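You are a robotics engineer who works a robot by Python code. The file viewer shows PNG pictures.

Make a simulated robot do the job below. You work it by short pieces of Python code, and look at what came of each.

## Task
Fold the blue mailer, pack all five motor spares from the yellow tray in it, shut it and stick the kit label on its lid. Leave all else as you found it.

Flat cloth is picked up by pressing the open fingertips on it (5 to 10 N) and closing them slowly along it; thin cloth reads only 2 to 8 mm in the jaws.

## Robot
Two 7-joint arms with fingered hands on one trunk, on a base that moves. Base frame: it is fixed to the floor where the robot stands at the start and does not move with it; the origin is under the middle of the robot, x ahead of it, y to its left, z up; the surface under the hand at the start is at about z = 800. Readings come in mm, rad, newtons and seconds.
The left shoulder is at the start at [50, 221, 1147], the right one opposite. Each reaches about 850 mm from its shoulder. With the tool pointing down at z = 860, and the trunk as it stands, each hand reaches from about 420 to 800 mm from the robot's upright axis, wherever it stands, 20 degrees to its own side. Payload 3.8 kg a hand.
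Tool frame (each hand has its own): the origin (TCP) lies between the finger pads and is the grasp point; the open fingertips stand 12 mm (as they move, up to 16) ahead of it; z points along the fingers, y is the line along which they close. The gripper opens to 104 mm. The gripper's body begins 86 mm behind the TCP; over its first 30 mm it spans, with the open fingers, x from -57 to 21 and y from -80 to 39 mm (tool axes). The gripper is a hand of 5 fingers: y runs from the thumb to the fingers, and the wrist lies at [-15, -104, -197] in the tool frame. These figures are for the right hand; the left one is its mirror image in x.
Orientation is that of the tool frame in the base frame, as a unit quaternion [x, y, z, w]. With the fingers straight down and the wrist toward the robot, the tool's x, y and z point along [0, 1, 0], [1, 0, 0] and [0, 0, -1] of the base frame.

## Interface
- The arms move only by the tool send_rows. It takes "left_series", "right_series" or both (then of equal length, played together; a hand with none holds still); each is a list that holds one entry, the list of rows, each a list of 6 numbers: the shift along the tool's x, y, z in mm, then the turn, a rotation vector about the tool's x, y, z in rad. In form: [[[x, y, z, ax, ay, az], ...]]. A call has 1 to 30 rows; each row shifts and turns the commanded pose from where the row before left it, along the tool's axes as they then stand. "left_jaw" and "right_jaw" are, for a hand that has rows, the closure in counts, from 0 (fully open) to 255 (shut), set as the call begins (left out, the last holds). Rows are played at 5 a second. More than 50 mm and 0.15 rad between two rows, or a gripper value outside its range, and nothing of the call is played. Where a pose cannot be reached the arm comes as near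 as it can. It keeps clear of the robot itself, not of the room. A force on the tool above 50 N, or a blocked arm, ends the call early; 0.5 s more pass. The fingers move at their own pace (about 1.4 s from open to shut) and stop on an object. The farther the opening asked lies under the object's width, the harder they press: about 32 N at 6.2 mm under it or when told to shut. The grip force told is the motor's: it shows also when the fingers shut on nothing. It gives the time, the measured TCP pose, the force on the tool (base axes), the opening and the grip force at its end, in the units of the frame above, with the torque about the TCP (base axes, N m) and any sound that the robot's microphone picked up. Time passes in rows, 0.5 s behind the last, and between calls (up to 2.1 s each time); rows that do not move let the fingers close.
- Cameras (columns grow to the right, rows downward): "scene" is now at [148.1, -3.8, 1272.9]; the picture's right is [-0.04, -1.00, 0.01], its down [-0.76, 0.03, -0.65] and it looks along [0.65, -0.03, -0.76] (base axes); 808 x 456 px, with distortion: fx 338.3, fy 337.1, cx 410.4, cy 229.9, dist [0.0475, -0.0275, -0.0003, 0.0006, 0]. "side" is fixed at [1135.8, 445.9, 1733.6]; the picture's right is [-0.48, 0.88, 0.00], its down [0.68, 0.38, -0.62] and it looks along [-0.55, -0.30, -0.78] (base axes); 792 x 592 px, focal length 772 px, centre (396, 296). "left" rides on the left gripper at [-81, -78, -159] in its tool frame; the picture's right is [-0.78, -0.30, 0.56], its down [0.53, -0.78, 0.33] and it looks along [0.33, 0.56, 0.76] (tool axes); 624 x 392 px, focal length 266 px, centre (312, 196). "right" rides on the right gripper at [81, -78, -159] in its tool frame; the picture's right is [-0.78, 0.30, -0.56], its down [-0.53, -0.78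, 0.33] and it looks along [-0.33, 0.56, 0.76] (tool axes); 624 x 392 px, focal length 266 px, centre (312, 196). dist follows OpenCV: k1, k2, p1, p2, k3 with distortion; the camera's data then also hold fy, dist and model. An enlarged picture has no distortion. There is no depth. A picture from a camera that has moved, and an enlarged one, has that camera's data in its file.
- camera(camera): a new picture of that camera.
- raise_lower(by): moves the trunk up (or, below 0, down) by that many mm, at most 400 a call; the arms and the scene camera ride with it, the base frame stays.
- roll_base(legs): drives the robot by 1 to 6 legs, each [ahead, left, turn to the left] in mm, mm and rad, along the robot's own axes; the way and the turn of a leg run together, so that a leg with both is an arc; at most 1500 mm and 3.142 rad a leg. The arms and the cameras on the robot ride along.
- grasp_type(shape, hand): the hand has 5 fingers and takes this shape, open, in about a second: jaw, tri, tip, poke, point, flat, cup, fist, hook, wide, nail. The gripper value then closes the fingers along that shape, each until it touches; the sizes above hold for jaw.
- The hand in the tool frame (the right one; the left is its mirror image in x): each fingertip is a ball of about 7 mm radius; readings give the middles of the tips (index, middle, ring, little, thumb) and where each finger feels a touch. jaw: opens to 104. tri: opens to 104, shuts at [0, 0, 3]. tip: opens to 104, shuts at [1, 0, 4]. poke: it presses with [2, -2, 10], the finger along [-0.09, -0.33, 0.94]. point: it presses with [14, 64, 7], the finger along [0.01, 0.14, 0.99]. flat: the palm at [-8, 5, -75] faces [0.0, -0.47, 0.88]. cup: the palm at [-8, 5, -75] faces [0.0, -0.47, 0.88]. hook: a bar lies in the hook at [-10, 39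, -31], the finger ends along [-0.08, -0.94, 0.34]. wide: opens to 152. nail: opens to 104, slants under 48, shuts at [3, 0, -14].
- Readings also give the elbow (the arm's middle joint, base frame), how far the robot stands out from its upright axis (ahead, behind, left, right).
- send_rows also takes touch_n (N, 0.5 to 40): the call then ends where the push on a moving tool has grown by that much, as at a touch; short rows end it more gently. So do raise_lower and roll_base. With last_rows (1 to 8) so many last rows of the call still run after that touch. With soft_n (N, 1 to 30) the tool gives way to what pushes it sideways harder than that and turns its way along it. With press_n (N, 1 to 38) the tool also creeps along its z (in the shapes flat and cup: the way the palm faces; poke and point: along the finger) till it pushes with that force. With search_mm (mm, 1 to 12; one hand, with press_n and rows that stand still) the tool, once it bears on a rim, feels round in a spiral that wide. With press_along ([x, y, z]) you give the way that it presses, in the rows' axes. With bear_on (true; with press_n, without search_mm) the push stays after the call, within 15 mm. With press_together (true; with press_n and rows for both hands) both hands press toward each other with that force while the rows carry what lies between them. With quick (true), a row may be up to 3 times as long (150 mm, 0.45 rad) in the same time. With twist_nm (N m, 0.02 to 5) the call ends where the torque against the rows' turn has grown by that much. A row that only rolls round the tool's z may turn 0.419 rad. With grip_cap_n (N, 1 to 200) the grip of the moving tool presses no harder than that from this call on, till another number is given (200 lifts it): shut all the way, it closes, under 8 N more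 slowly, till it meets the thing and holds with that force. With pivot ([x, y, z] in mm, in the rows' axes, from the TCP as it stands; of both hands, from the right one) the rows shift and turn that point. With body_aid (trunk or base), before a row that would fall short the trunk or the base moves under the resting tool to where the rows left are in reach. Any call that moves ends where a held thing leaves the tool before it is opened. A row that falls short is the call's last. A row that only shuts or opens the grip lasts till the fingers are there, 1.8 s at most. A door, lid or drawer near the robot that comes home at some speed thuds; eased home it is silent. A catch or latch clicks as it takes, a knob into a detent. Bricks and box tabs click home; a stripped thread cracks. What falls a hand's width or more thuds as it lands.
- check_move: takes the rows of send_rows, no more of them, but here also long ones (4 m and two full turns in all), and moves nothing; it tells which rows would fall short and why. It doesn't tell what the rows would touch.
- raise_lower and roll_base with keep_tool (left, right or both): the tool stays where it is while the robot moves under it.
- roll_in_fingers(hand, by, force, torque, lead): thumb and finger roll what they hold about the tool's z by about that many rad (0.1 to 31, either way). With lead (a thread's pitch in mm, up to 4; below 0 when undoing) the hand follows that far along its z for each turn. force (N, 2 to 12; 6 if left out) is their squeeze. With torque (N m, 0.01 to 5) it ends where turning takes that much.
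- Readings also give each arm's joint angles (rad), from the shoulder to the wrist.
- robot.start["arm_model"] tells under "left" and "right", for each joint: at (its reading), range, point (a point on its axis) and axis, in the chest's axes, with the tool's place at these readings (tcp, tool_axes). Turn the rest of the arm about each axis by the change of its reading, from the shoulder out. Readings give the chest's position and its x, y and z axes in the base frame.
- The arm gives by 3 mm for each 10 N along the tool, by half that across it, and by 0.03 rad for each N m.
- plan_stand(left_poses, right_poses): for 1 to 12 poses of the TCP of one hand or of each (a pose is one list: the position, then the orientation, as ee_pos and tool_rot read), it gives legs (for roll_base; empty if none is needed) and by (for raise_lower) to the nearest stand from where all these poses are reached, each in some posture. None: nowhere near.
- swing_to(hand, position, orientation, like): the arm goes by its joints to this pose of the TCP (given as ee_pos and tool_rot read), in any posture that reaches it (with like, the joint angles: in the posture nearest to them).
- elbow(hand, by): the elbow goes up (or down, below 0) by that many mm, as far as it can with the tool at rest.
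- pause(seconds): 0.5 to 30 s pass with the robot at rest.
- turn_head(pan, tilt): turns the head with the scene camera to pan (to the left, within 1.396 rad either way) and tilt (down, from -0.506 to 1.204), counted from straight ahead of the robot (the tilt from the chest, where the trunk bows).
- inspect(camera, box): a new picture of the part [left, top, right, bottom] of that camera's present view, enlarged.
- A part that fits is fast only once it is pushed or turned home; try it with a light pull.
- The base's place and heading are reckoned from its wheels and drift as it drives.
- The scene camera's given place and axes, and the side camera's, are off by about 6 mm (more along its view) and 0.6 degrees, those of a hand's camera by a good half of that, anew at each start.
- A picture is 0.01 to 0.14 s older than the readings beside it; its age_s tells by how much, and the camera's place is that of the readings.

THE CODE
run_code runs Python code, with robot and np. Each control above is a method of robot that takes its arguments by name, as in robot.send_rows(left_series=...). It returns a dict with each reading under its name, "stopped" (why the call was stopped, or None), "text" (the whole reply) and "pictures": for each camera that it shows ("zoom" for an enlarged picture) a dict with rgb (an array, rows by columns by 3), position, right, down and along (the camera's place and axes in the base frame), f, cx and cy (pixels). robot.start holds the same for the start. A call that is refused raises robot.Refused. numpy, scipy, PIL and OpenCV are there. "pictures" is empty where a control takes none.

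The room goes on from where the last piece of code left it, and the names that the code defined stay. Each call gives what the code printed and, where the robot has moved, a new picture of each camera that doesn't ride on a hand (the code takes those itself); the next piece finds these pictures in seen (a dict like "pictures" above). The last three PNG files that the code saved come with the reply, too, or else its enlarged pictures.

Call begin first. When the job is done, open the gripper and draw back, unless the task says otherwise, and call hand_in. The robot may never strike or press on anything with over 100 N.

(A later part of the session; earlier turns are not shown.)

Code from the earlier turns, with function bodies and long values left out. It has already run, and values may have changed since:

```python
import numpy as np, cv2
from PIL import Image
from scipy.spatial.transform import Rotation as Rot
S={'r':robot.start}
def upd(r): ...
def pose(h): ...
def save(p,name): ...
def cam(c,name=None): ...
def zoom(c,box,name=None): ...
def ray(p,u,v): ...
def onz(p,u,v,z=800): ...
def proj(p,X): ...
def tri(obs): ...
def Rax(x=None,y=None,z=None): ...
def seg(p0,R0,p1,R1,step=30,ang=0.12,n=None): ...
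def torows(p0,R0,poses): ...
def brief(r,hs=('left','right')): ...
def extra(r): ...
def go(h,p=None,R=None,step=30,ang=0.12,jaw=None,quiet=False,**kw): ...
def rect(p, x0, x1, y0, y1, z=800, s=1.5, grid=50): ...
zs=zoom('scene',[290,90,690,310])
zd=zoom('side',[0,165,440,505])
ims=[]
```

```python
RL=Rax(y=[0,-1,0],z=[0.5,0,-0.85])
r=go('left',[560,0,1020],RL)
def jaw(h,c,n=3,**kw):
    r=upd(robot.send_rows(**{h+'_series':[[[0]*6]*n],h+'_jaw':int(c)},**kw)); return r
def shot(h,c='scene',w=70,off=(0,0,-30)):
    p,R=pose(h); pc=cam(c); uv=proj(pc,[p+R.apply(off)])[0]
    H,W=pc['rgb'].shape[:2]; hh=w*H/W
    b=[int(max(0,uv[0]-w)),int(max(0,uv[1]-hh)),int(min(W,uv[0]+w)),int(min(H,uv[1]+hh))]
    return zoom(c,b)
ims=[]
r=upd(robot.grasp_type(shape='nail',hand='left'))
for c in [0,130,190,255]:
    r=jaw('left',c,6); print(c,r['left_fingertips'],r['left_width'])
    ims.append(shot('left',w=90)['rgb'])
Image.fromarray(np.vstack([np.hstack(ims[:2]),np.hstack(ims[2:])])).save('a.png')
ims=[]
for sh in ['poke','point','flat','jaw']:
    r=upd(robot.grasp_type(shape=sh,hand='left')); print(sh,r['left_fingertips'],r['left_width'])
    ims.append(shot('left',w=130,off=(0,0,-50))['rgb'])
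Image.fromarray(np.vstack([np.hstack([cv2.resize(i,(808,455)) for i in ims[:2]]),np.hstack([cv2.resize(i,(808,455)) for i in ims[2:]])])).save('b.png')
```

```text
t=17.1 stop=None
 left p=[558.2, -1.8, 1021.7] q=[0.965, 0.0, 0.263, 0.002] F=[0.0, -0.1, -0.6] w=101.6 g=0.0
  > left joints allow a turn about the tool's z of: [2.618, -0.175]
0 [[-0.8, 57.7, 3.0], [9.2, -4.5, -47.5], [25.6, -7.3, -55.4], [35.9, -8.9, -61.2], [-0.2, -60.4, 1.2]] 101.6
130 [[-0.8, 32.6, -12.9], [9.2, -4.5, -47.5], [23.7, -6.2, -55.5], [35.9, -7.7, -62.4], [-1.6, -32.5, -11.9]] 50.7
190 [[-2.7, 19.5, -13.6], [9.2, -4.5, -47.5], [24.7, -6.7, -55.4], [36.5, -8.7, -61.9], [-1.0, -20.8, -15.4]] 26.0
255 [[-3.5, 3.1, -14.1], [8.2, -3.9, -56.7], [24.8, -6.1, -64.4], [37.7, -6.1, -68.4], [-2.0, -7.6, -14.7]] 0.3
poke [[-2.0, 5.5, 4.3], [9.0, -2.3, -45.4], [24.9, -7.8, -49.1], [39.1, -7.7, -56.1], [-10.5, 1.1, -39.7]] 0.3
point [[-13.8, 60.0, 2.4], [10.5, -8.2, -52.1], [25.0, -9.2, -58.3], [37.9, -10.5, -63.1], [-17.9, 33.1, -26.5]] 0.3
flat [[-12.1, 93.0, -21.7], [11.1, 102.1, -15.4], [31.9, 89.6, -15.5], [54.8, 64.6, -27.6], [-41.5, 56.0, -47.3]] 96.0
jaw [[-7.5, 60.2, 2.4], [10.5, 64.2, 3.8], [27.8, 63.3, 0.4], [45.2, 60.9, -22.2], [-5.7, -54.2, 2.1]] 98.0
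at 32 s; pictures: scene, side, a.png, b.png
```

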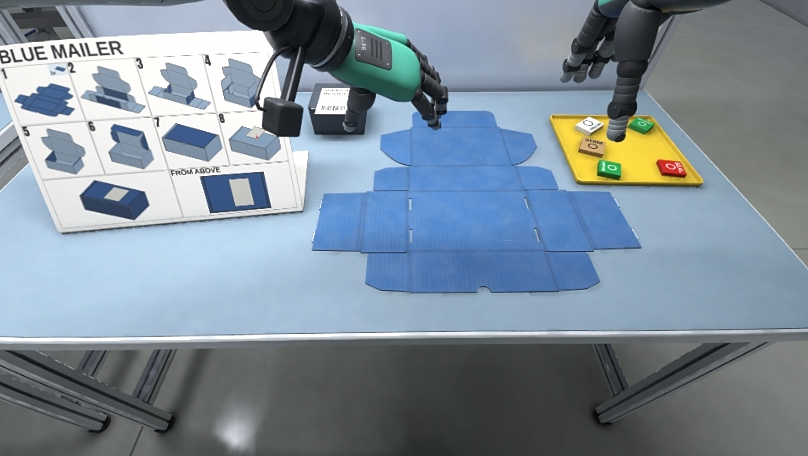

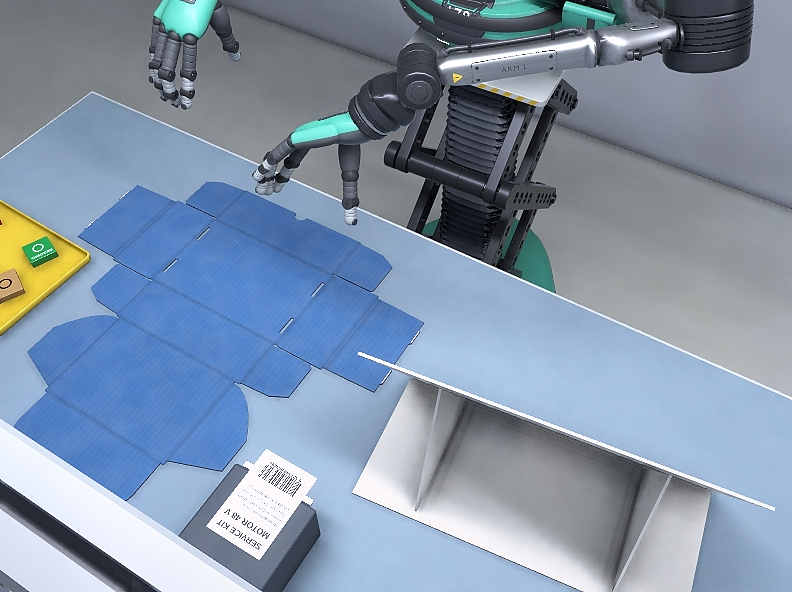

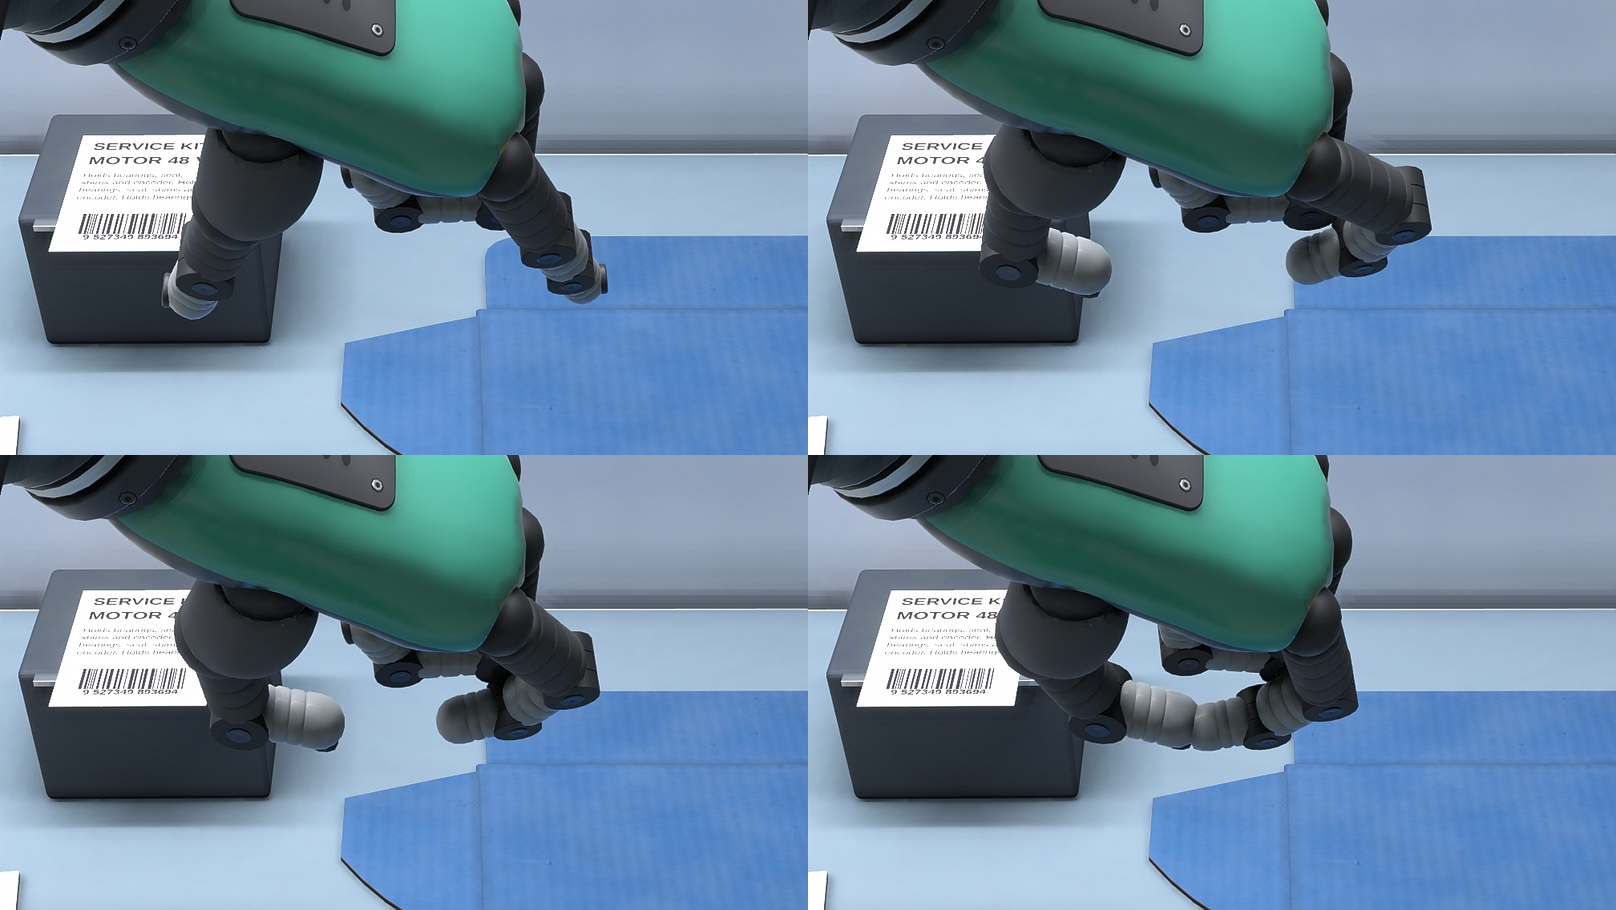

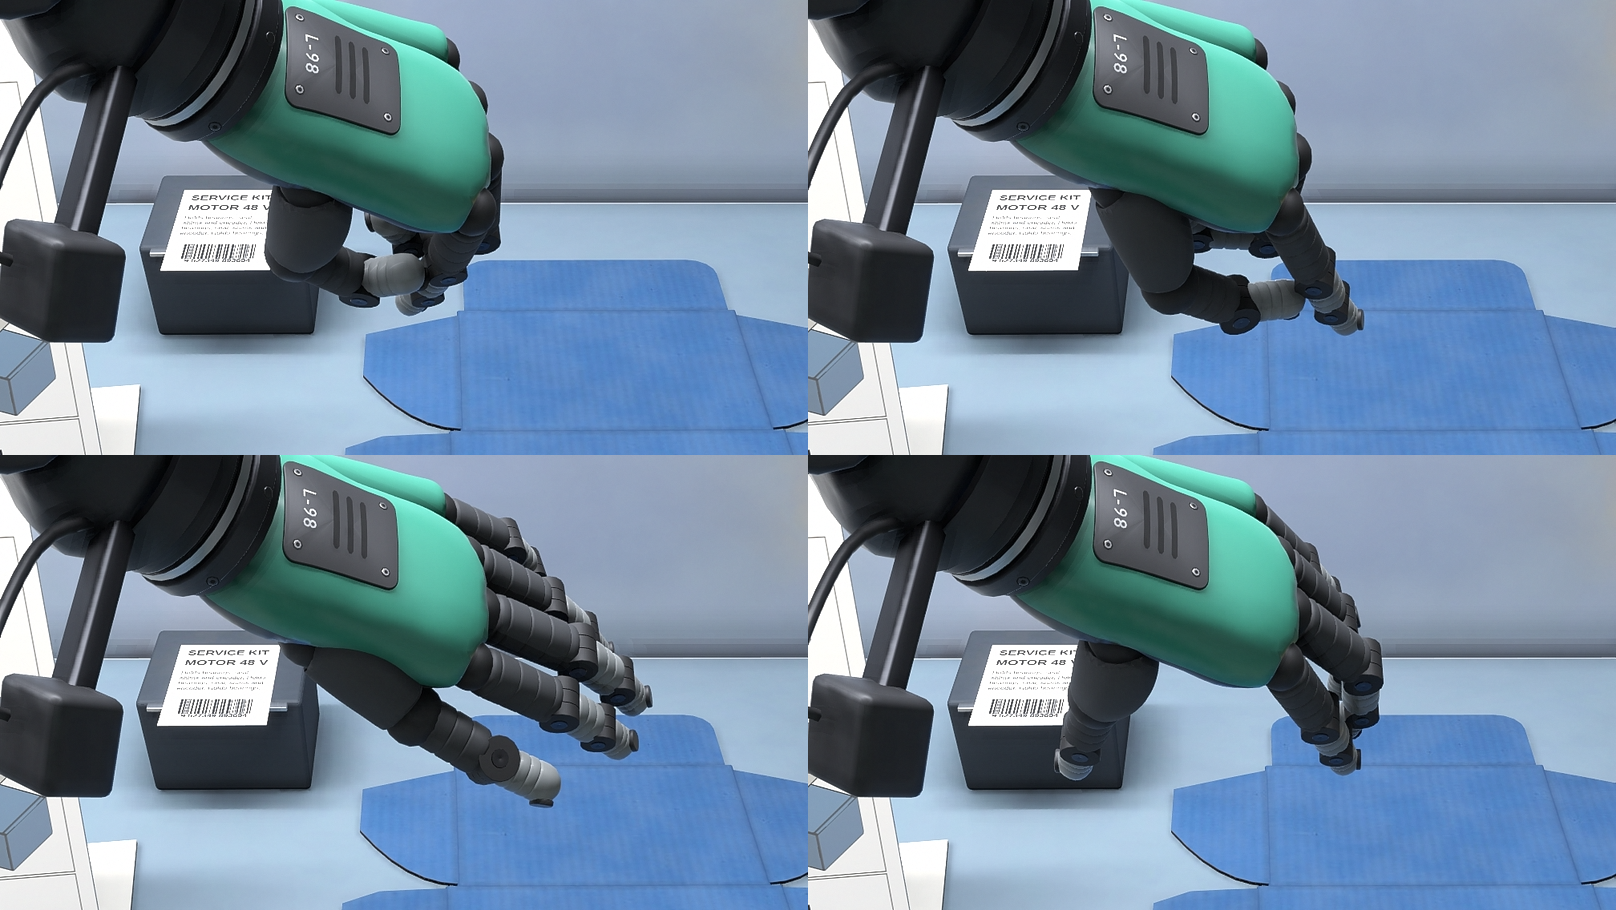

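```python
r=upd(robot.grasp_type(shape='poke',hand='left'))
RL=Rax(y=[1,-0.5,0],z=[0,0,-1])
r=go('left',[480,20,900],RL)
r=go('left',[420,100,830],RL)
def tips(h,r=None):
    r=r or S['r']; p=np.array(r[h+'_ee_pos']);R=Rot.from_quat(r[h+'_tool_rot'])
    return p+R.apply(np.array(r[h+'_fingertips']))
print(tips('left').round(1))
p,R=pose('left')
r=go('left',p+[0,0,-35],RL,step=2,touch_n=2)
print(r['text']); print(tips('left').round(1))
```

```text
t=36.0 stop=None
 left p=[481.2, 20.2, 900.7] q=[0.85, 0.526, 0.001, -0.001] F=[-0.3, 0.9, -1.0] w=0.0 g=0.0
  > left joints allow a turn about the tool's z of: [0.349, -2.269]
t=37.5 stop=None
 left p=[420.5, 103.0, 829.4] q=[0.851, 0.526, 0.002, 0.0] F=[0.1, -0.2, 0.0] w=0.0 g=0.1
  > left joints allow a turn about the tool's z of: [0.524, -2.094]
[[420.9 100.1 826.3]
 [420.2 112.7 876.5]
 [425.5 128.  884.5]
 [429.  140.2 891.7]
 [414.8  99.1 870.4]]
t=40.3 stop=stopped in row 11 (left hand): the force on the tool changed by as much as was asked; the commanded pose now lies on the row's line, as far along as the tool got
 left p=[419.1, 101.6, 811.1] q=[0.851, 0.526, 0.003, -0.001] F=[-0.4, -0.5, 1.5] w=0.0 g=0.0
  > left_touch: [[-4.8, 3.0, 11.3], -, -, -, -]
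  > left joints allow a turn about the tool's z of: [0.524, -2.094]
  > stopped in row 11 (left hand): the force on the tool changed by as much as was asked; the commanded pose now lies on the row's line, as far along as the tool got
clock: 40.3
left_ee_pos: [419.1, 101.6, 811.1]
left_tool_rot: [0.851, 0.526, 0.003, -0.001]
left_wrist_force: [-0.4, -0.5, 1.5]
left_torque: [0.0, 0.0, -0.02]
left_width: 0.0
left_grasp_force: 0.0
left_shape: poke
left_fingertips: [[-1.9, 0.3, 3.0], [8.7, -4.5, -47.1], [24.8, -6.6, -55.0], [37.3, -8.9, -62.2], [-5.9, -3.3, -41.0]]
left_touch: [[-4.8, 3.0, 11.3], -, -, -, -]
left_joint angles: [1.843, 0.932, -2.19, 2.26, 0.59, -0.827, 1.307]
left_elbow: [244.0, 440.9, 1157.3]
right_ee_pos: [476.9, -215.4, 1090.4]
right_tool_rot: [0.707, 0.707, 0.0, 0.001]
right_wrist_force: [0.7, -0.4, -0.2]
right_torque: [0.01, -0.01, 0.0]
right_width: 103.6
right_grasp_force: 0.1
right_shape: jaw
right_fingertips: [[6.3, 57.6, 3.8], [-11.0, 59.0, 3.6], [-28.4, 58.8, -0.3], [-43.2, 56.4, -19.0], [-0.6, -59.0, 1.9]]
right_joint angles: [-0.147, 2.204, 0.581, 2.138, 1.663, -1.007, 0.99]
right_elbow: [125.6, -447.7, 1317.1]
left joints allow a turn about the tool's z of: [0.524, -2.094]
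trunk travel left (down, up): [-226.0, 230.0]
robot x, y, heading: [0.2, -4.5, 0.002]
stands out: [553.0, 316.0, 513.0, 526.0]
chest position: [10.4, -0.5, 1153.4]
chest axes: [[0.9902, 0.0, -0.1395], [0.0, 1.0, 0.0001], [0.1395, -0.0001, 0.9902]]
head pan, tilt: [-0.042, 0.717]
stopped in row 11 (left hand): the force on the tool changed by as much as was asked; the commanded pose now lies on the row's line, as far along as the tool got
[[418.5  99.8 808.1]
 [418.8 111.2 858.2]
 [424.1 126.5 866.2]
 [427.6 138.6 873.5]
 [413.3  97.6 852.1]]
at 40 s; pictures: scene, side
```

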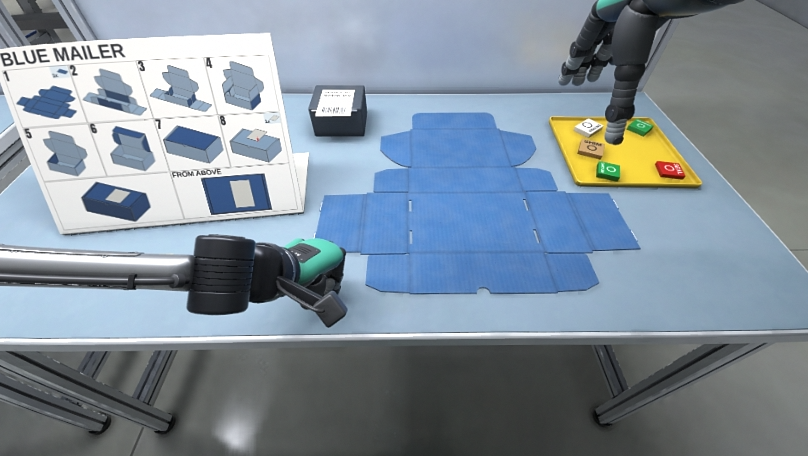

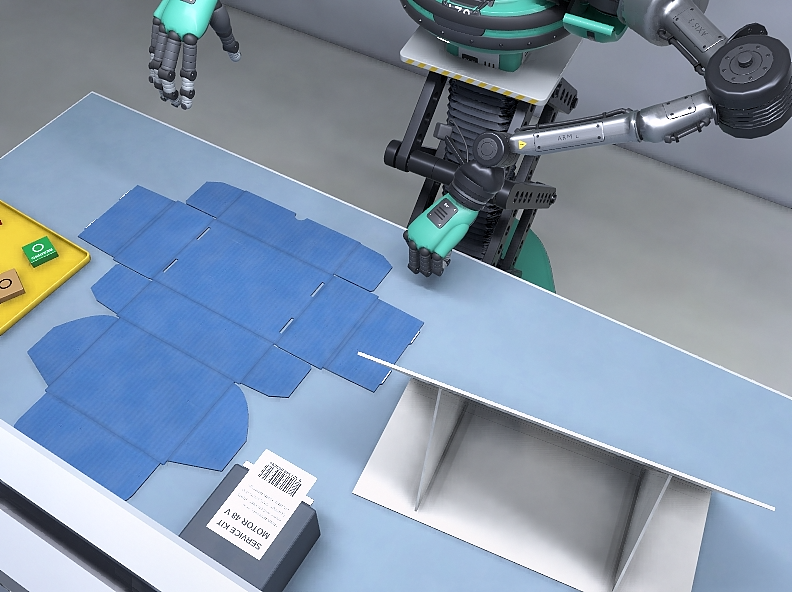

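```python
def cammat(h):
    s=-1 if h=='left' else 1
    pos=np.array([81*s,-78,-159.]); along=np.array([-0.33*s,0.56,0.76]); right=np.array([-0.78,0.30*s,-0.56*s]); 
    return pos,along/np.linalg.norm(along),right
def contacts(h,r=None):
    r=r or S['r']; p=np.array(r[h+'_ee_pos']);R=Rot.from_quat(r[h+'_tool_rot'])
    t=r.get(h+'_touch')
    if not t: return None
    return [None if (c is None or isinstance(c,str)) else (p+R.apply(c)).round(1).tolist() for c in t]
print(S['r'].get('left_touch'),contacts('left'))
r=go('left',[430,100,900],quiet=True)
def check(h,p,R,p0=None,R0=None):
    if p0 is None: p0,R0=pose(h)
    rows=torows(p0,R0,seg(p0,R0,np.array(p,float),R,60,0.25))
    r=robot.check_move(**{h+'_series':[rows]}); return r['text']
R1=Rax(y=[0.25,-0.6,0.75],z=[0.25,-0.7,-0.65])
pos,al,ri=cammat('left')
print(R1.apply(pos),R1.apply(al),R1.apply([15,-104,-197]))
print(check('left',[440,60,860],R1))
```

```text
[[-4.8, 3.0, 11.3], None, None, None, None] [[419.7, 96.0, 799.8], None, None, None, None]
[-135.63484133  131.2263072    48.05045386] [ 0.64229583 -0.76145771 -0.08739692] [-62.2038562  208.26436121  51.05522621]
every row is in reach
left fingertips at the last pose, as now bent (base frame): [[438.0, 56.0, 861.0], [435.0, 98.0, 889.0], [447.0, 112.0, 892.0], [456.0, 122.0, 894.0], [422.0, 88.0, 886.0]]
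at 41 s; pictures: scene, side
```

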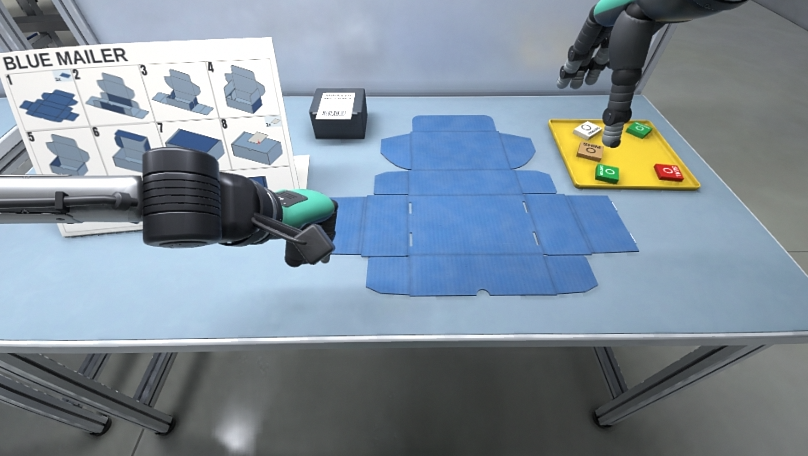

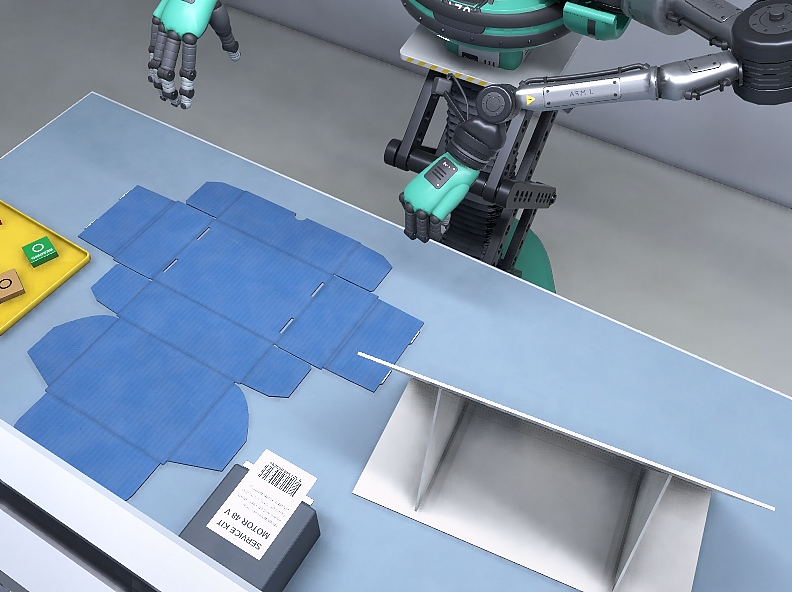

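```python
r=go('left',[450,0,900],R1,quiet=True)
r=go('left',[460,-10,850],R1)
p1=cam('left','a.png'); print(p1['position'])
z1=zoom('left',[100,150,330,300],'b.png')
z2=zoom('left',[280,150,510,300],'c.png')
```

```text
t=44.9 stop=None
 left p=[459.8, -11.2, 848.6] q=[0.894, 0.17, 0.061, 0.409] F=[-0.7, 1.1, -0.5] w=0.0 g=0.0
  > left joints allow a turn about the tool's z of: [4.363, -2.618]
[323.7 120.5 896.8]
at 45 s; pictures: scene, side, a.png, b.png, c.png
```

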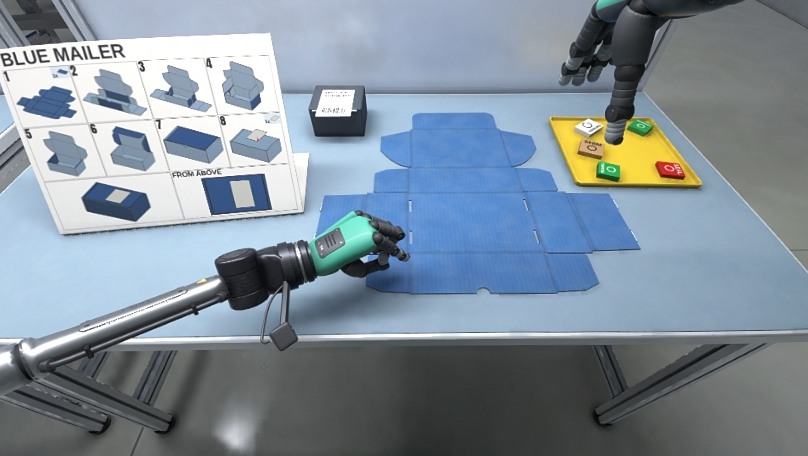

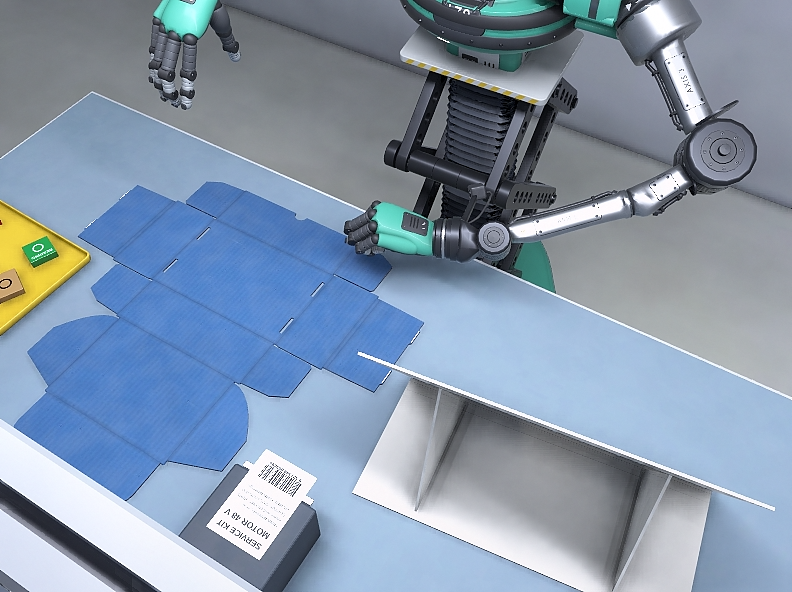

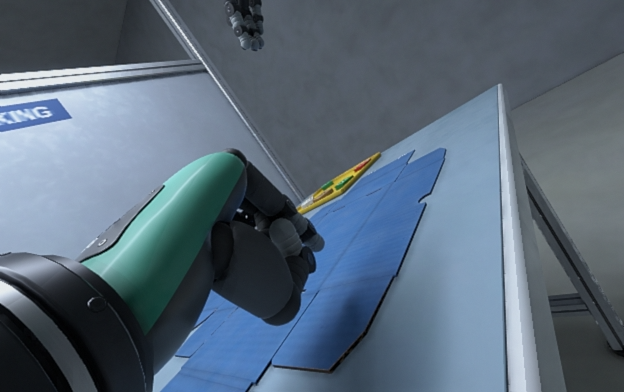

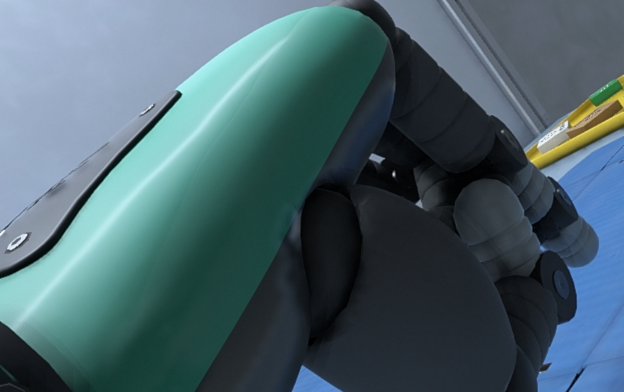

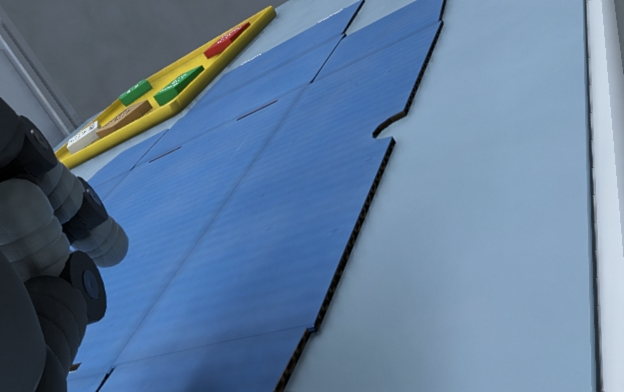

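```python
z1=zoom('left',[240,305,380,392],'a.png')
z2=zoom('left',[370,135,480,215],'b.png')
pl=cam('left')
Image.fromarray(rect(pl,380,700,-350,160,802.5,1.8)).save('c.png')
```

```text
at 45 s; pictures: a.png, b.png, c.png
```

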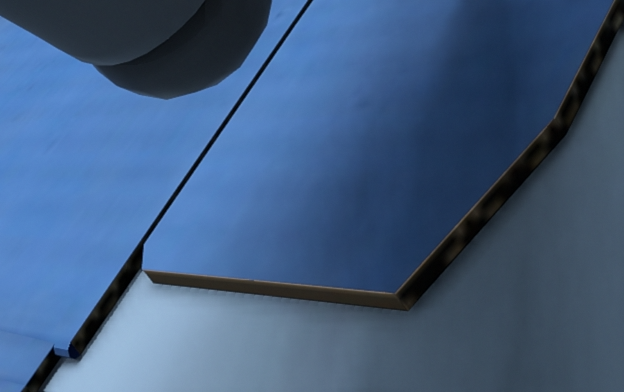

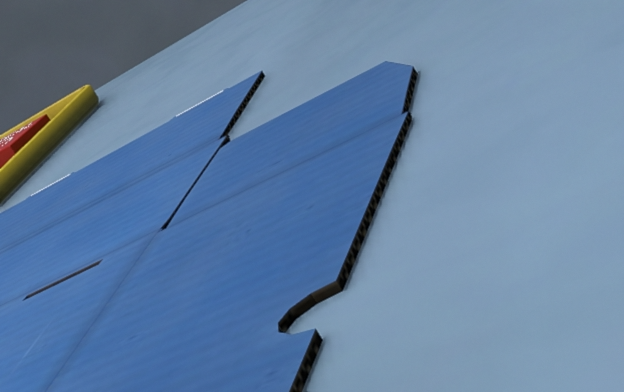

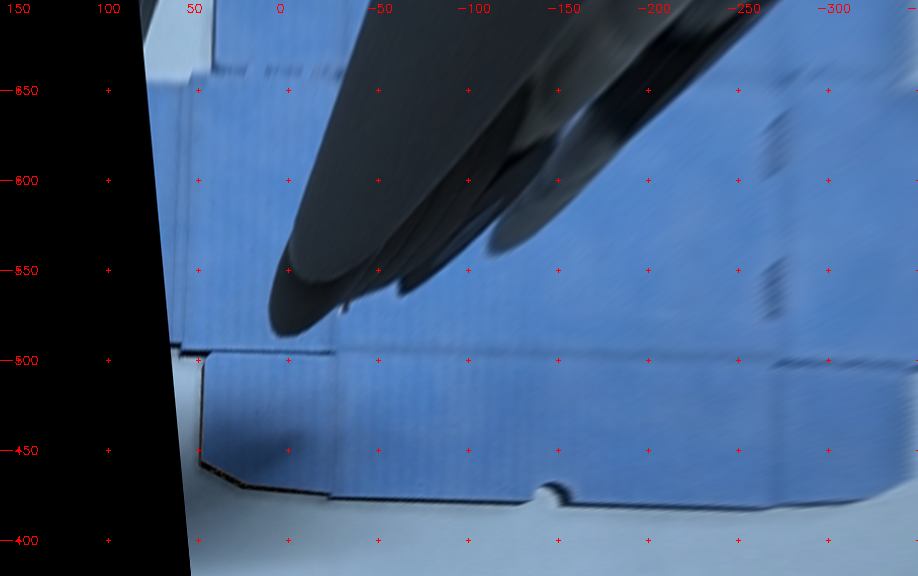

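```python
CAL=[]
def grab(c):
    p=cam(c)
    if c in('left','right'):
        p['tool']=pose(c)
    p['name']=c
    return p
def zgrab(c,box):
    p=zoom(c,box); p['name']=c; return p
def box_for(p,pts,m=5):
    uv=proj(p,pts);H,W=p['rgb'].shape[:2]
    return [int(max(0,uv[:,0].min()-m)),int(max(0,uv[:,1].min()-m)),int(min(W,uv[:,0].max()+m)),int(min(H,uv[:,1].max()+m))]
core=[[410,70,803],[410,-340,803],[750,70,803],[750,-340,803]]
r=go('left',[470,60,1000],Rax(y=[1,-0.3,0],z=[0,0,-1]),quiet=True)
out=[]
for p,R in [([500,60,1000],Rax(y=[1,-0.3,0],z=[0,0,-1])),([480,40,980],Rax(y=[0.5,-1,0],z=[0,0,-1])),([600,20,1020],Rax(y=[1,0.2,0],z=[0,-0.2,-1]))]:
    r=go('left',p,R); r=upd(robot.pause(seconds=0.5))
    q=grab('left'); z=zgrab('left',box_for(q,core)); z['tool']=q['tool']; CAL.append(z); out.append(rect(z,380,900,-420,170,803,0.9))
r=go('left',[450,200,1080],Rax(y=[1,-0.3,0],z=[0,0,-1]))
for p,R in [([480,-280,1020],Rax(y=[1,0,0],z=[0,0,-1])),([480,-300,980],Rax(y=[0.5,1,0],z=[0,0,-1])),([600,-300,1020],Rax(y=[1,-0.2,0],z=[0,0.2,-1]))]:
    r=go('right',p,R); r=upd(robot.pause(seconds=0.5))
    q=grab('right'); z=zgrab('right',box_for(q,core)); z['tool']=q['tool']; CAL.append(z); out.append(rect(z,380,900,-420,170,803,0.9))
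r=go('right',[450,-330,1080],Rax(y=[1,0.3,0],z=[0,0,-1]))
CAL.append(zgrab('scene',[290,90,690,310])); CAL.append(zgrab('side',[0,165,440,505]))
Image.fromarray(np.vstack([np.hstack(out[:3]),np.hstack(out[3:])])).save('a.png')
```

```text
t=48.2 stop=None
 left p=[500.1, 60.2, 999.7] q=[0.803, 0.596, 0.0, 0.002] F=[1.1, 0.4, 0.6] w=0.0 g=0.1
  > left joints allow a turn about the tool's z of: [3.491, -2.618]
t=50.6 stop=None
 left p=[478.9, 41.4, 981.0] q=[0.973, 0.229, 0.001, 0.001] F=[-0.7, 0.3, -0.7] w=0.0 g=0.0
  > left joints allow a turn about the tool's z of: [2.793, -3.316]
t=53.7 stop=None
 left p=[601.0, 20.2, 1019.8] q=[0.63, 0.77, -0.077, 0.06] F=[-0.1, 0.2, 0.8] w=0.0 g=0.1
  > left joints allow a turn about the tool's z of: [2.269, -1.396]
t=56.5 stop=None
 left p=[449.5, 197.8, 1080.2] q=[0.802, 0.598, 0.0, 0.0] F=[0.4, 0.2, 0.3] w=0.0 g=0.1
  > left joints allow a turn about the tool's z of: [3.316, -2.618]
t=57.8 stop=None
 right p=[482.0, -279.1, 1019.4] q=[0.707, 0.707, 0.001, 0.0] F=[0.4, -0.3, -0.4] w=103.6 g=0.1
  > right joints allow a turn about the tool's z of: [2.269, -3.491]
t=60.7 stop=None
 right p=[477.6, -299.5, 980.2] q=[0.229, 0.973, 0.004, -0.001] F=[0.0, -0.2, 0.1] w=103.6 g=0.0
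  > right joints allow a turn about the tool's z of: [3.491, -2.443]
t=63.8 stop=None
 right p=[600.3, -301.0, 1020.5] q=[0.77, 0.631, 0.063, -0.074] F=[-0.1, 0.7, 1.1] w=103.6 g=0.1
  > right joints allow a turn about the tool's z of: [1.571, -1.745]
t=65.9 stop=None
 right p=[451.1, -327.3, 1080.2] q=[0.596, 0.803, 0.0, 0.002] F=[0.4, -0.1, 0.1] w=103.6 g=0.2
  > right joints allow a turn about the tool's z of: [2.793, -2.967]
at 66 s; pictures: scene, side, a.png
```

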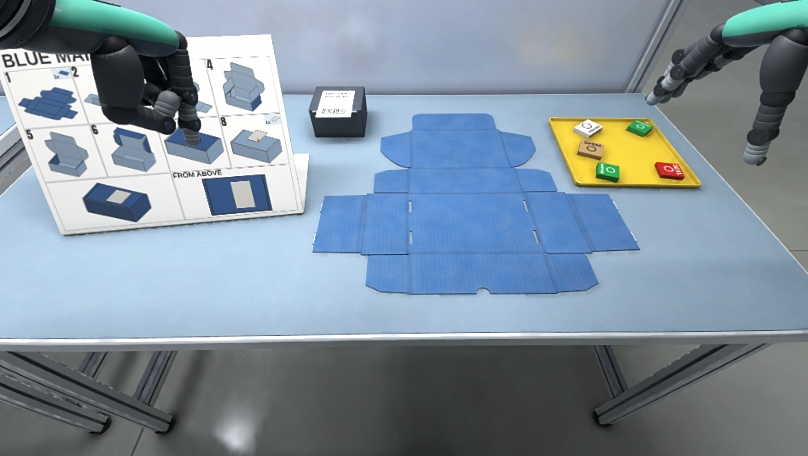

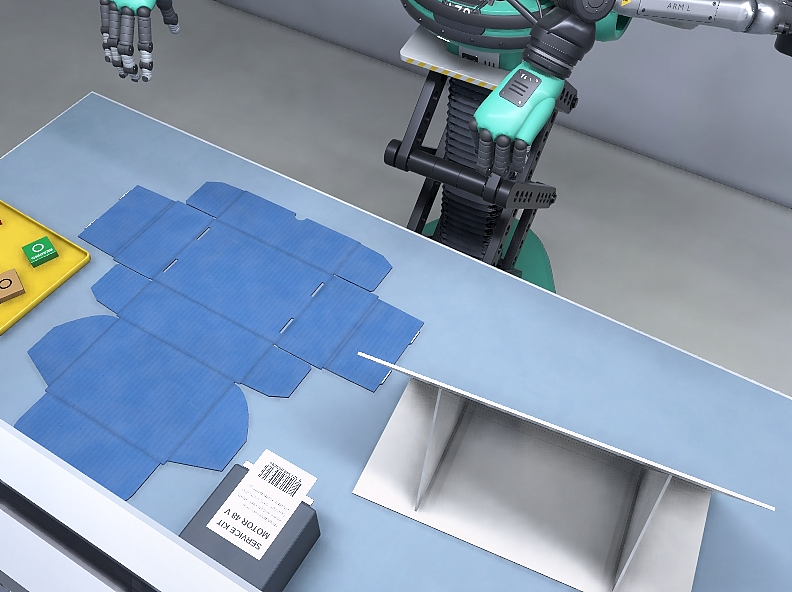

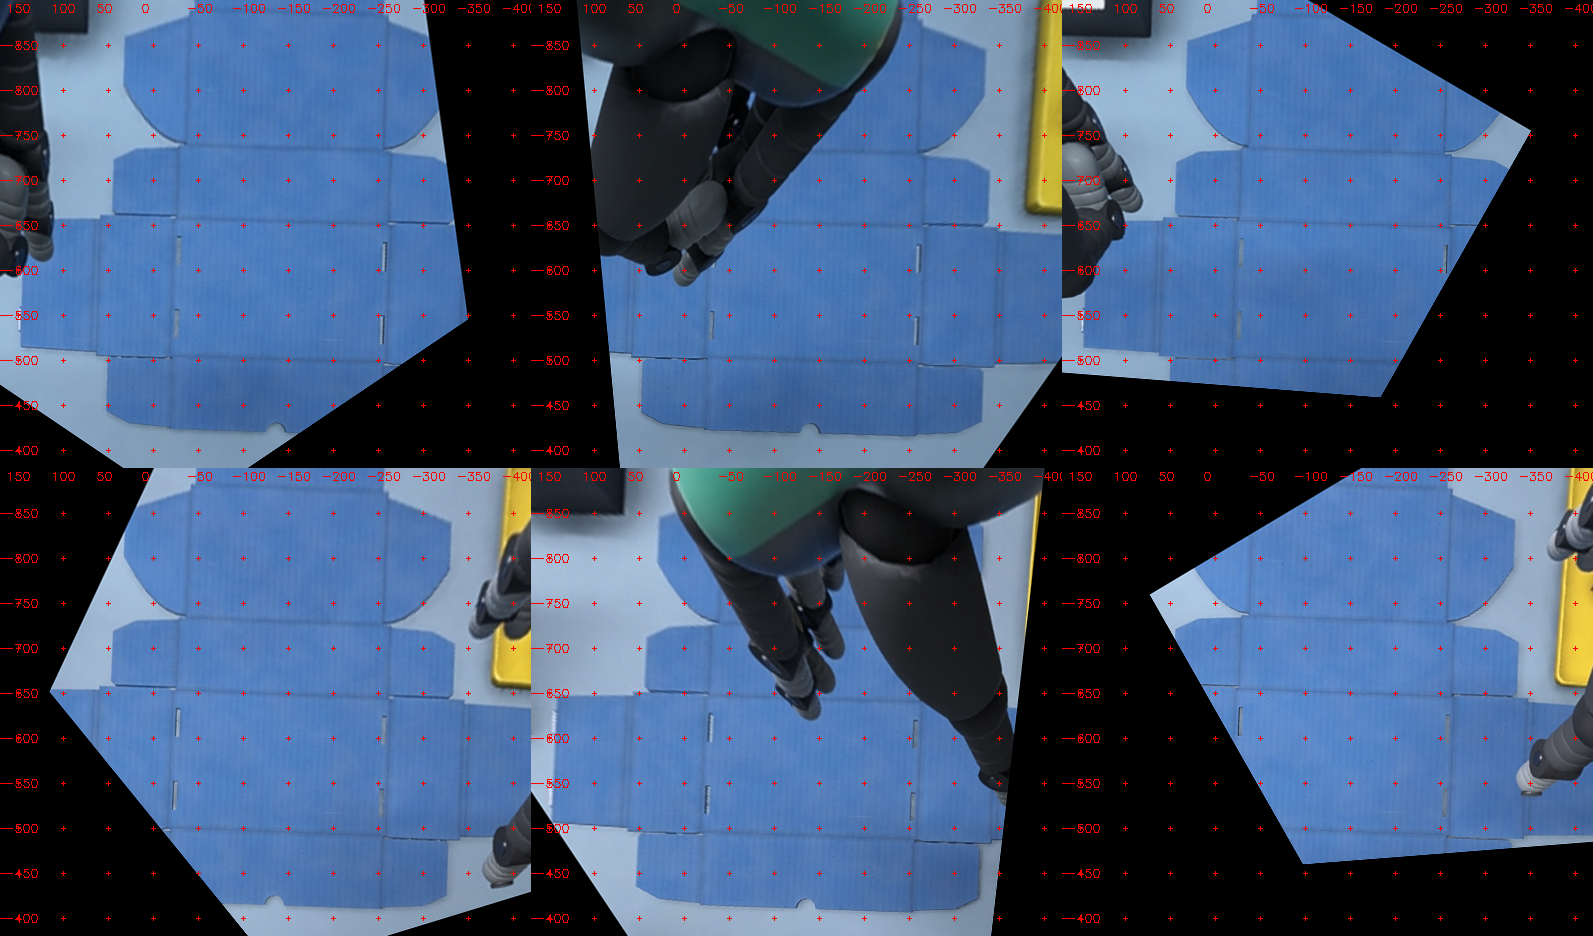

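```python
from scipy.optimize import least_squares
from scipy.ndimage import gaussian_filter
X0,X1,Y0,Y1,SS=380,980,-450,180,2.0
def blue(im):
    im=im.astype(np.float32); b=im[...,2]-im[...,0]
    return b
RS=[]
for p in CAL:
    im=rect(p,X0,X1,Y0,Y1,803,SS,0); b=blue(im)
    cen=np.median(b[int((X1-600)*SS):int((X1-540)*SS),int((Y1+120)*SS):int((Y1+180)*SS)])
    m=np.clip((b/cen-0.45)/0.35,0,1); RS.append(gaussian_filter(m,1.0))
feats=[(513,149),(656,146),(441,53),(428,30),(665,47),(723,47),(735,20),(805,35),(428,-135),(432,-324),(420,-300),(655,-330),(712,-332),(726,-308),(797,-327),(740,-25),(733,-262),(505,55),(492,-328),(865,33),(850,-328),(885,-38),(880,-258),(660,55),(650,-335)]
ref=RS[6]; obs=[]
hw=26; sr=28
for j,(x,y) in enumerate(feats):
    r0,c0=int((X1-x)*SS),int((Y1-y)*SS); T=ref[r0-hw:r0+hw+1,c0-hw:c0+hw+1]
    line=[]
    for i,m in enumerate(RS):
        W=m[r0-hw-sr:r0+hw+sr+1,c0-hw-sr:c0+hw+sr+1]
        if W.shape!=(2*(hw+sr)+1,)*2: continue
        res=cv2.matchTemplate(W,T,cv2.TM_SQDIFF)/T.size
        a,b=np.unravel_index(res.argmin(),res.shape)
        if res.min()<0.012 and 0<a<2*sr and 0<b<2*sr:
            da=0.5*(res[a-1,b]-res[a+1,b])/(res[a-1,b]-2*res[a,b]+res[a+1,b]+1e-12); db=0.5*(res[a,b-1]-res[a,b+1])/(res[a,b-1]-2*res[a,b]+res[a,b+1]+1e-12)
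            P=[X1-(r0+a+da-sr)/SS,Y1-(c0+b+db-sr)/SS,803]
            uv=proj(CAL[i],[P])[0];H_,W_=CAL[i]['rgb'].shape[:2]
            if 15<uv[0]<W_-15 and 15<uv[1]<H_-15:
                obs.append((i,j,uv)); line.append('%d:(%.1f,%.1f)'%(i,P[0]-x,P[1]-y))
    print(j,(x,y),' '.join(line))
names=['left','right','scene','side']
def corrected(p,c):
    M=np.stack([p['right'],p['down'],p['along']],1); q=dict(p)
    M2=M@Rot.from_rotvec(c[3:]).as_matrix(); q['position']=np.array(p['position'])+M@c[:3]
    q['right'],q['down'],q['along']=M2.T; return q
def resid(v):
    C={n:v[6*k:6*k+6] for k,n in enumerate(names)}; F=v[24:].reshape(-1,2); out=[]
    Q=[corrected(p,C[p['name']]) for p in CAL]
    for i,j,uv in obs: out+=list((onz(Q[i],*uv,803)[:2]-F[j])/0.6)
    for n in names:
        s=(2.2,0.004) if n in('left','right') else (4.5,0.007)
        out+=list(C[n][:3]/s[0])+list(C[n][3:]/s[1])
    out+=list((F-np.array(feats)).ravel()/100)
    return np.array(out)
sol=least_squares(resid,np.r_[np.zeros(24),np.array(feats,float).ravel()],loss='soft_l1',x_scale=np.r_[[1,1,1,.002,.002,.002]*4,np.ones(2*len(feats))])
CC={n:sol.x[6*k:6*k+6] for k,n in enumerate(names)}
for n in names: print(n,CC[n].round(4))
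e=resid(sol.x)[:2*len(obs)]*0.6; print('rms',np.sqrt((e**2).mean()),np.median(abs(e)))
print((sol.x[24:].reshape(-1,2)-np.array(feats)).round(1).tolist())
```

```text
0 (513, 149) 6:(-0.0,0.0) 7:(-5.9,-1.9)
1 (656, 146) 4:(-8.2,-4.1) 6:(0.0,0.0) 7:(-5.3,-3.5)
2 (441, 53) 0:(1.2,-1.5) 1:(0.4,-6.1) 4:(-7.5,0.1) 6:(-0.0,0.0) 7:(-7.6,-1.5)
3 (428, 30) 0:(1.0,-1.8) 1:(0.6,-5.7) 4:(-7.5,0.2) 6:(0.0,-0.0) 7:(-7.6,-1.0)
4 (665, 47) 3:(-2.0,-1.0) 4:(-8.3,-3.7) 6:(-0.0,-0.0) 7:(-6.3,-4.5)
5 (723, 47) 3:(-2.6,-1.7) 4:(-9.4,-4.4) 6:(0.0,0.0) 7:(-6.5,-5.0)
6 (735, 20) 3:(-3.0,-1.2) 4:(-9.5,-4.8) 5:(-0.9,-1.8) 6:(-0.0,-0.0) 7:(-7.1,-4.7)
7 (805, 35) 4:(-12.4,-5.6) 6:(0.0,-0.0) 7:(-8.4,-6.6)
8 (428, -135) 0:(1.0,-1.9) 1:(0.2,-6.0) 3:(-4.8,0.2) 4:(-8.8,-0.2) 6:(-0.0,-0.0) 7:(-9.9,-2.6)
9 (432, -324) 1:(-0.4,-7.0) 3:(-6.3,-2.0) 4:(-9.6,-1.9) 6:(-0.0,-0.0) 7:(-11.6,-4.4)
10 (420, -300) 1:(-0.5,-6.6) 3:(-6.4,-1.5) 4:(-9.5,-1.9) 6:(0.0,0.0) 7:(-11.6,-4.4)
11 (655, -330) 3:(-6.1,-3.0) 5:(-4.6,-4.7) 6:(0.0,0.0) 7:(-11.0,-6.1)
12 (712, -332) 3:(-6.0,-3.0) 5:(-4.4,-5.1) 6:(0.0,-0.0) 7:(-11.1,-6.3)
13 (726, -308) 1:(-0.6,-7.8) 3:(-6.0,-3.0) 5:(-4.5,-5.3) 6:(-0.0,0.0) 7:(-11.0,-6.4)
14 (797, -327) 1:(-1.4,-8.4) 3:(-7.4,-3.1) 5:(-4.5,-5.4) 6:(0.0,0.0) 7:(-11.0,-7.0)
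15 (740, -25) 3:(-3.4,-1.5) 4:(-9.9,-2.7) 5:(-1.4,-3.1) 6:(0.0,-0.0) 7:(-6.9,-4.2)
16 (733, -262) 0:(1.8,-6.1) 1:(-1.4,-8.8) 2:(-2.4,-3.9) 3:(-5.8,-4.8) 5:(-3.8,-5.9) 6:(0.0,0.0) 7:(-10.0,-7.2)
17 (505, 55) 0:(1.2,-1.4) 1:(-0.2,-6.1) 4:(-7.0,-1.0) 6:(0.0,0.0) 7:(-6.5,-2.2)
18 (492, -328) 1:(-0.6,-7.3) 3:(-5.8,-2.1) 4:(-9.3,-2.0) 6:(0.0,0.0) 7:(-11.5,-4.8)
19 (865, 33) 4:(-12.5,-6.2) 6:(0.0,0.0) 7:(-7.4,-6.5)
20 (850, -328) 3:(-8.1,-3.3) 5:(-5.1,-5.5) 6:(0.0,-0.0) 7:(-11.5,-7.4)
21 (885, -38) 3:(-5.4,-4.1) 6:(0.0,-0.0) 7:(-7.7,-7.1)
22 (880, -258) 3:(-7.9,-3.8) 5:(-4.6,-5.9) 6:(0.0,0.0) 7:(-10.2,-7.3)
23 (660, 55) 3:(-2.0,-1.0) 4:(-8.4,-3.9) 6:(0.0,-0.0) 7:(-6.1,-4.1)
24 (650, -335) 3:(-6.0,-2.9) 5:(-4.6,-4.6) 6:(-0.0,0.0) 7:(-11.0,-6.0)
left [ 2.4142e+00  4.3730e-01 -5.0303e+00  9.0000e-04  2.6000e-03  8.8000e-03]
right [-8.7470e-01  4.3571e+00 -6.0740e-01  6.0000e-04  8.5000e-03  3.8000e-03]
scene [-1.5709e+00  3.7770e-01 -5.6567e+00 -4.2000e-03  1.0400e-02  9.2000e-03]
side [-2.6730e+00 -2.0859e+00 -1.6352e+00 -3.4000e-03 -3.0000e-04  1.2000e-03]
rms 0.2990992634109792 0.1352929968406329
[[-2.2, -3.4], [-2.0, -5.4], [-3.7, -2.8], [-3.9, -2.7], [-3.0, -6.1], [-3.3, -6.8], [-3.6, -6.9], [-4.9, -8.2], [-5.9, -3.7], [-8.2, -5.1], [-8.0, -4.8], [-7.9, -7.7], [-7.8, -8.3], [-7.5, -8.4], [-7.9, -9.3], [-4.0, -6.6], [-7.0, -9.5], [-3.2, -3.6], [-8.1, -5.7], [-4.1, -8.7], [-8.2, -9.8], [-4.8, -9.4], [-7.3, -10.0], [-2.9, -6.0], [-7.9, -7.7]]
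at 66 s; pictures: none, as the robot has not moved
```

```python
def cam(c,name=None):
    r=robot.camera(camera=c); p=corrected(r['pictures'][c],CC[c]); p['name']=c
    if name: save(p,name)
    return p
def zoom(c,box,name=None):
    r=robot.inspect(camera=c,box=[int(b) for b in box]); p=corrected(r['pictures']['zoom'],CC[c]); p['name']=c
    if name: save(p,name)
    return p
B=dict(x=572.,y=-144.5,th=np.radians(-2.7))
def W(u,v,w=0,b=None):
    b=b or B; c,s=np.cos(b['th']),np.sin(b['th'])
    return np.array([b['x']+c*u-s*v,b['y']+s*u+c*v,800+w+0*u])
def Wd(u,v,w=0,b=None):
    return W(u,v,w,b)-W(0,0,0,b)
def Loc(P,b=None):
    b=b or B; c,s=np.cos(b['th']),np.sin(b['th']); d=np.array(P,float)-[b['x'],b['y'],800]
    return np.stack([c*d[...,0]+s*d[...,1],-s*d[...,0]+c*d[...,1],d[...,2]],-1)
def rectB(p,u0,u1,v0,v1,w=3,s=3,grid=20):
    us=np.arange(u1,u0,-1/s); vs=np.arange(v1,v0,-1/s)
    U,V=np.meshgrid(us,vs,indexing='ij')
    uv=proj(p,W(U.ravel(),V.ravel(),w).T).reshape(U.shape+(2,)).astype(np.float32)
    im=cv2.remap(p['rgb'],uv[...,0],uv[...,1],cv2.INTER_CUBIC).copy()
    if grid:
        for x in range(int(np.ceil(u0/grid))*grid,int(u1),grid):
            v=int(round((u1-x)*s)); cv2.putText(im,str(x),(2,v+4),0,0.4,(255,0,0),1)
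            for y in range(int(np.ceil(v0/grid))*grid,int(v1),grid):
                cv2.drawMarker(im,(int(round((v1-y)*s)),v),(255,0,0),cv2.MARKER_CROSS,5,1)
        for y in range(int(np.ceil(v0/grid))*grid,int(v1),grid):
            u=int((v1-y)*s); cv2.putText(im,str(y),(u-12,12),0,0.4,(255,0,0),1)
    return im
a=zoom('scene',[300,160,490,300]); b=zoom('scene',[460,160,650,300]); c=zoom('scene',[370,100,545,195])
Image.fromarray(rectB(a,-175,175,-20,305)).save('a.png')
Image.fromarray(rectB(b,-175,175,-305,20)).save('b.png')
Image.fromarray(rectB(c,140,410,-200,200)).save('c.png')
```

```text
at 66 s; pictures: a.png, b.png, c.png
```

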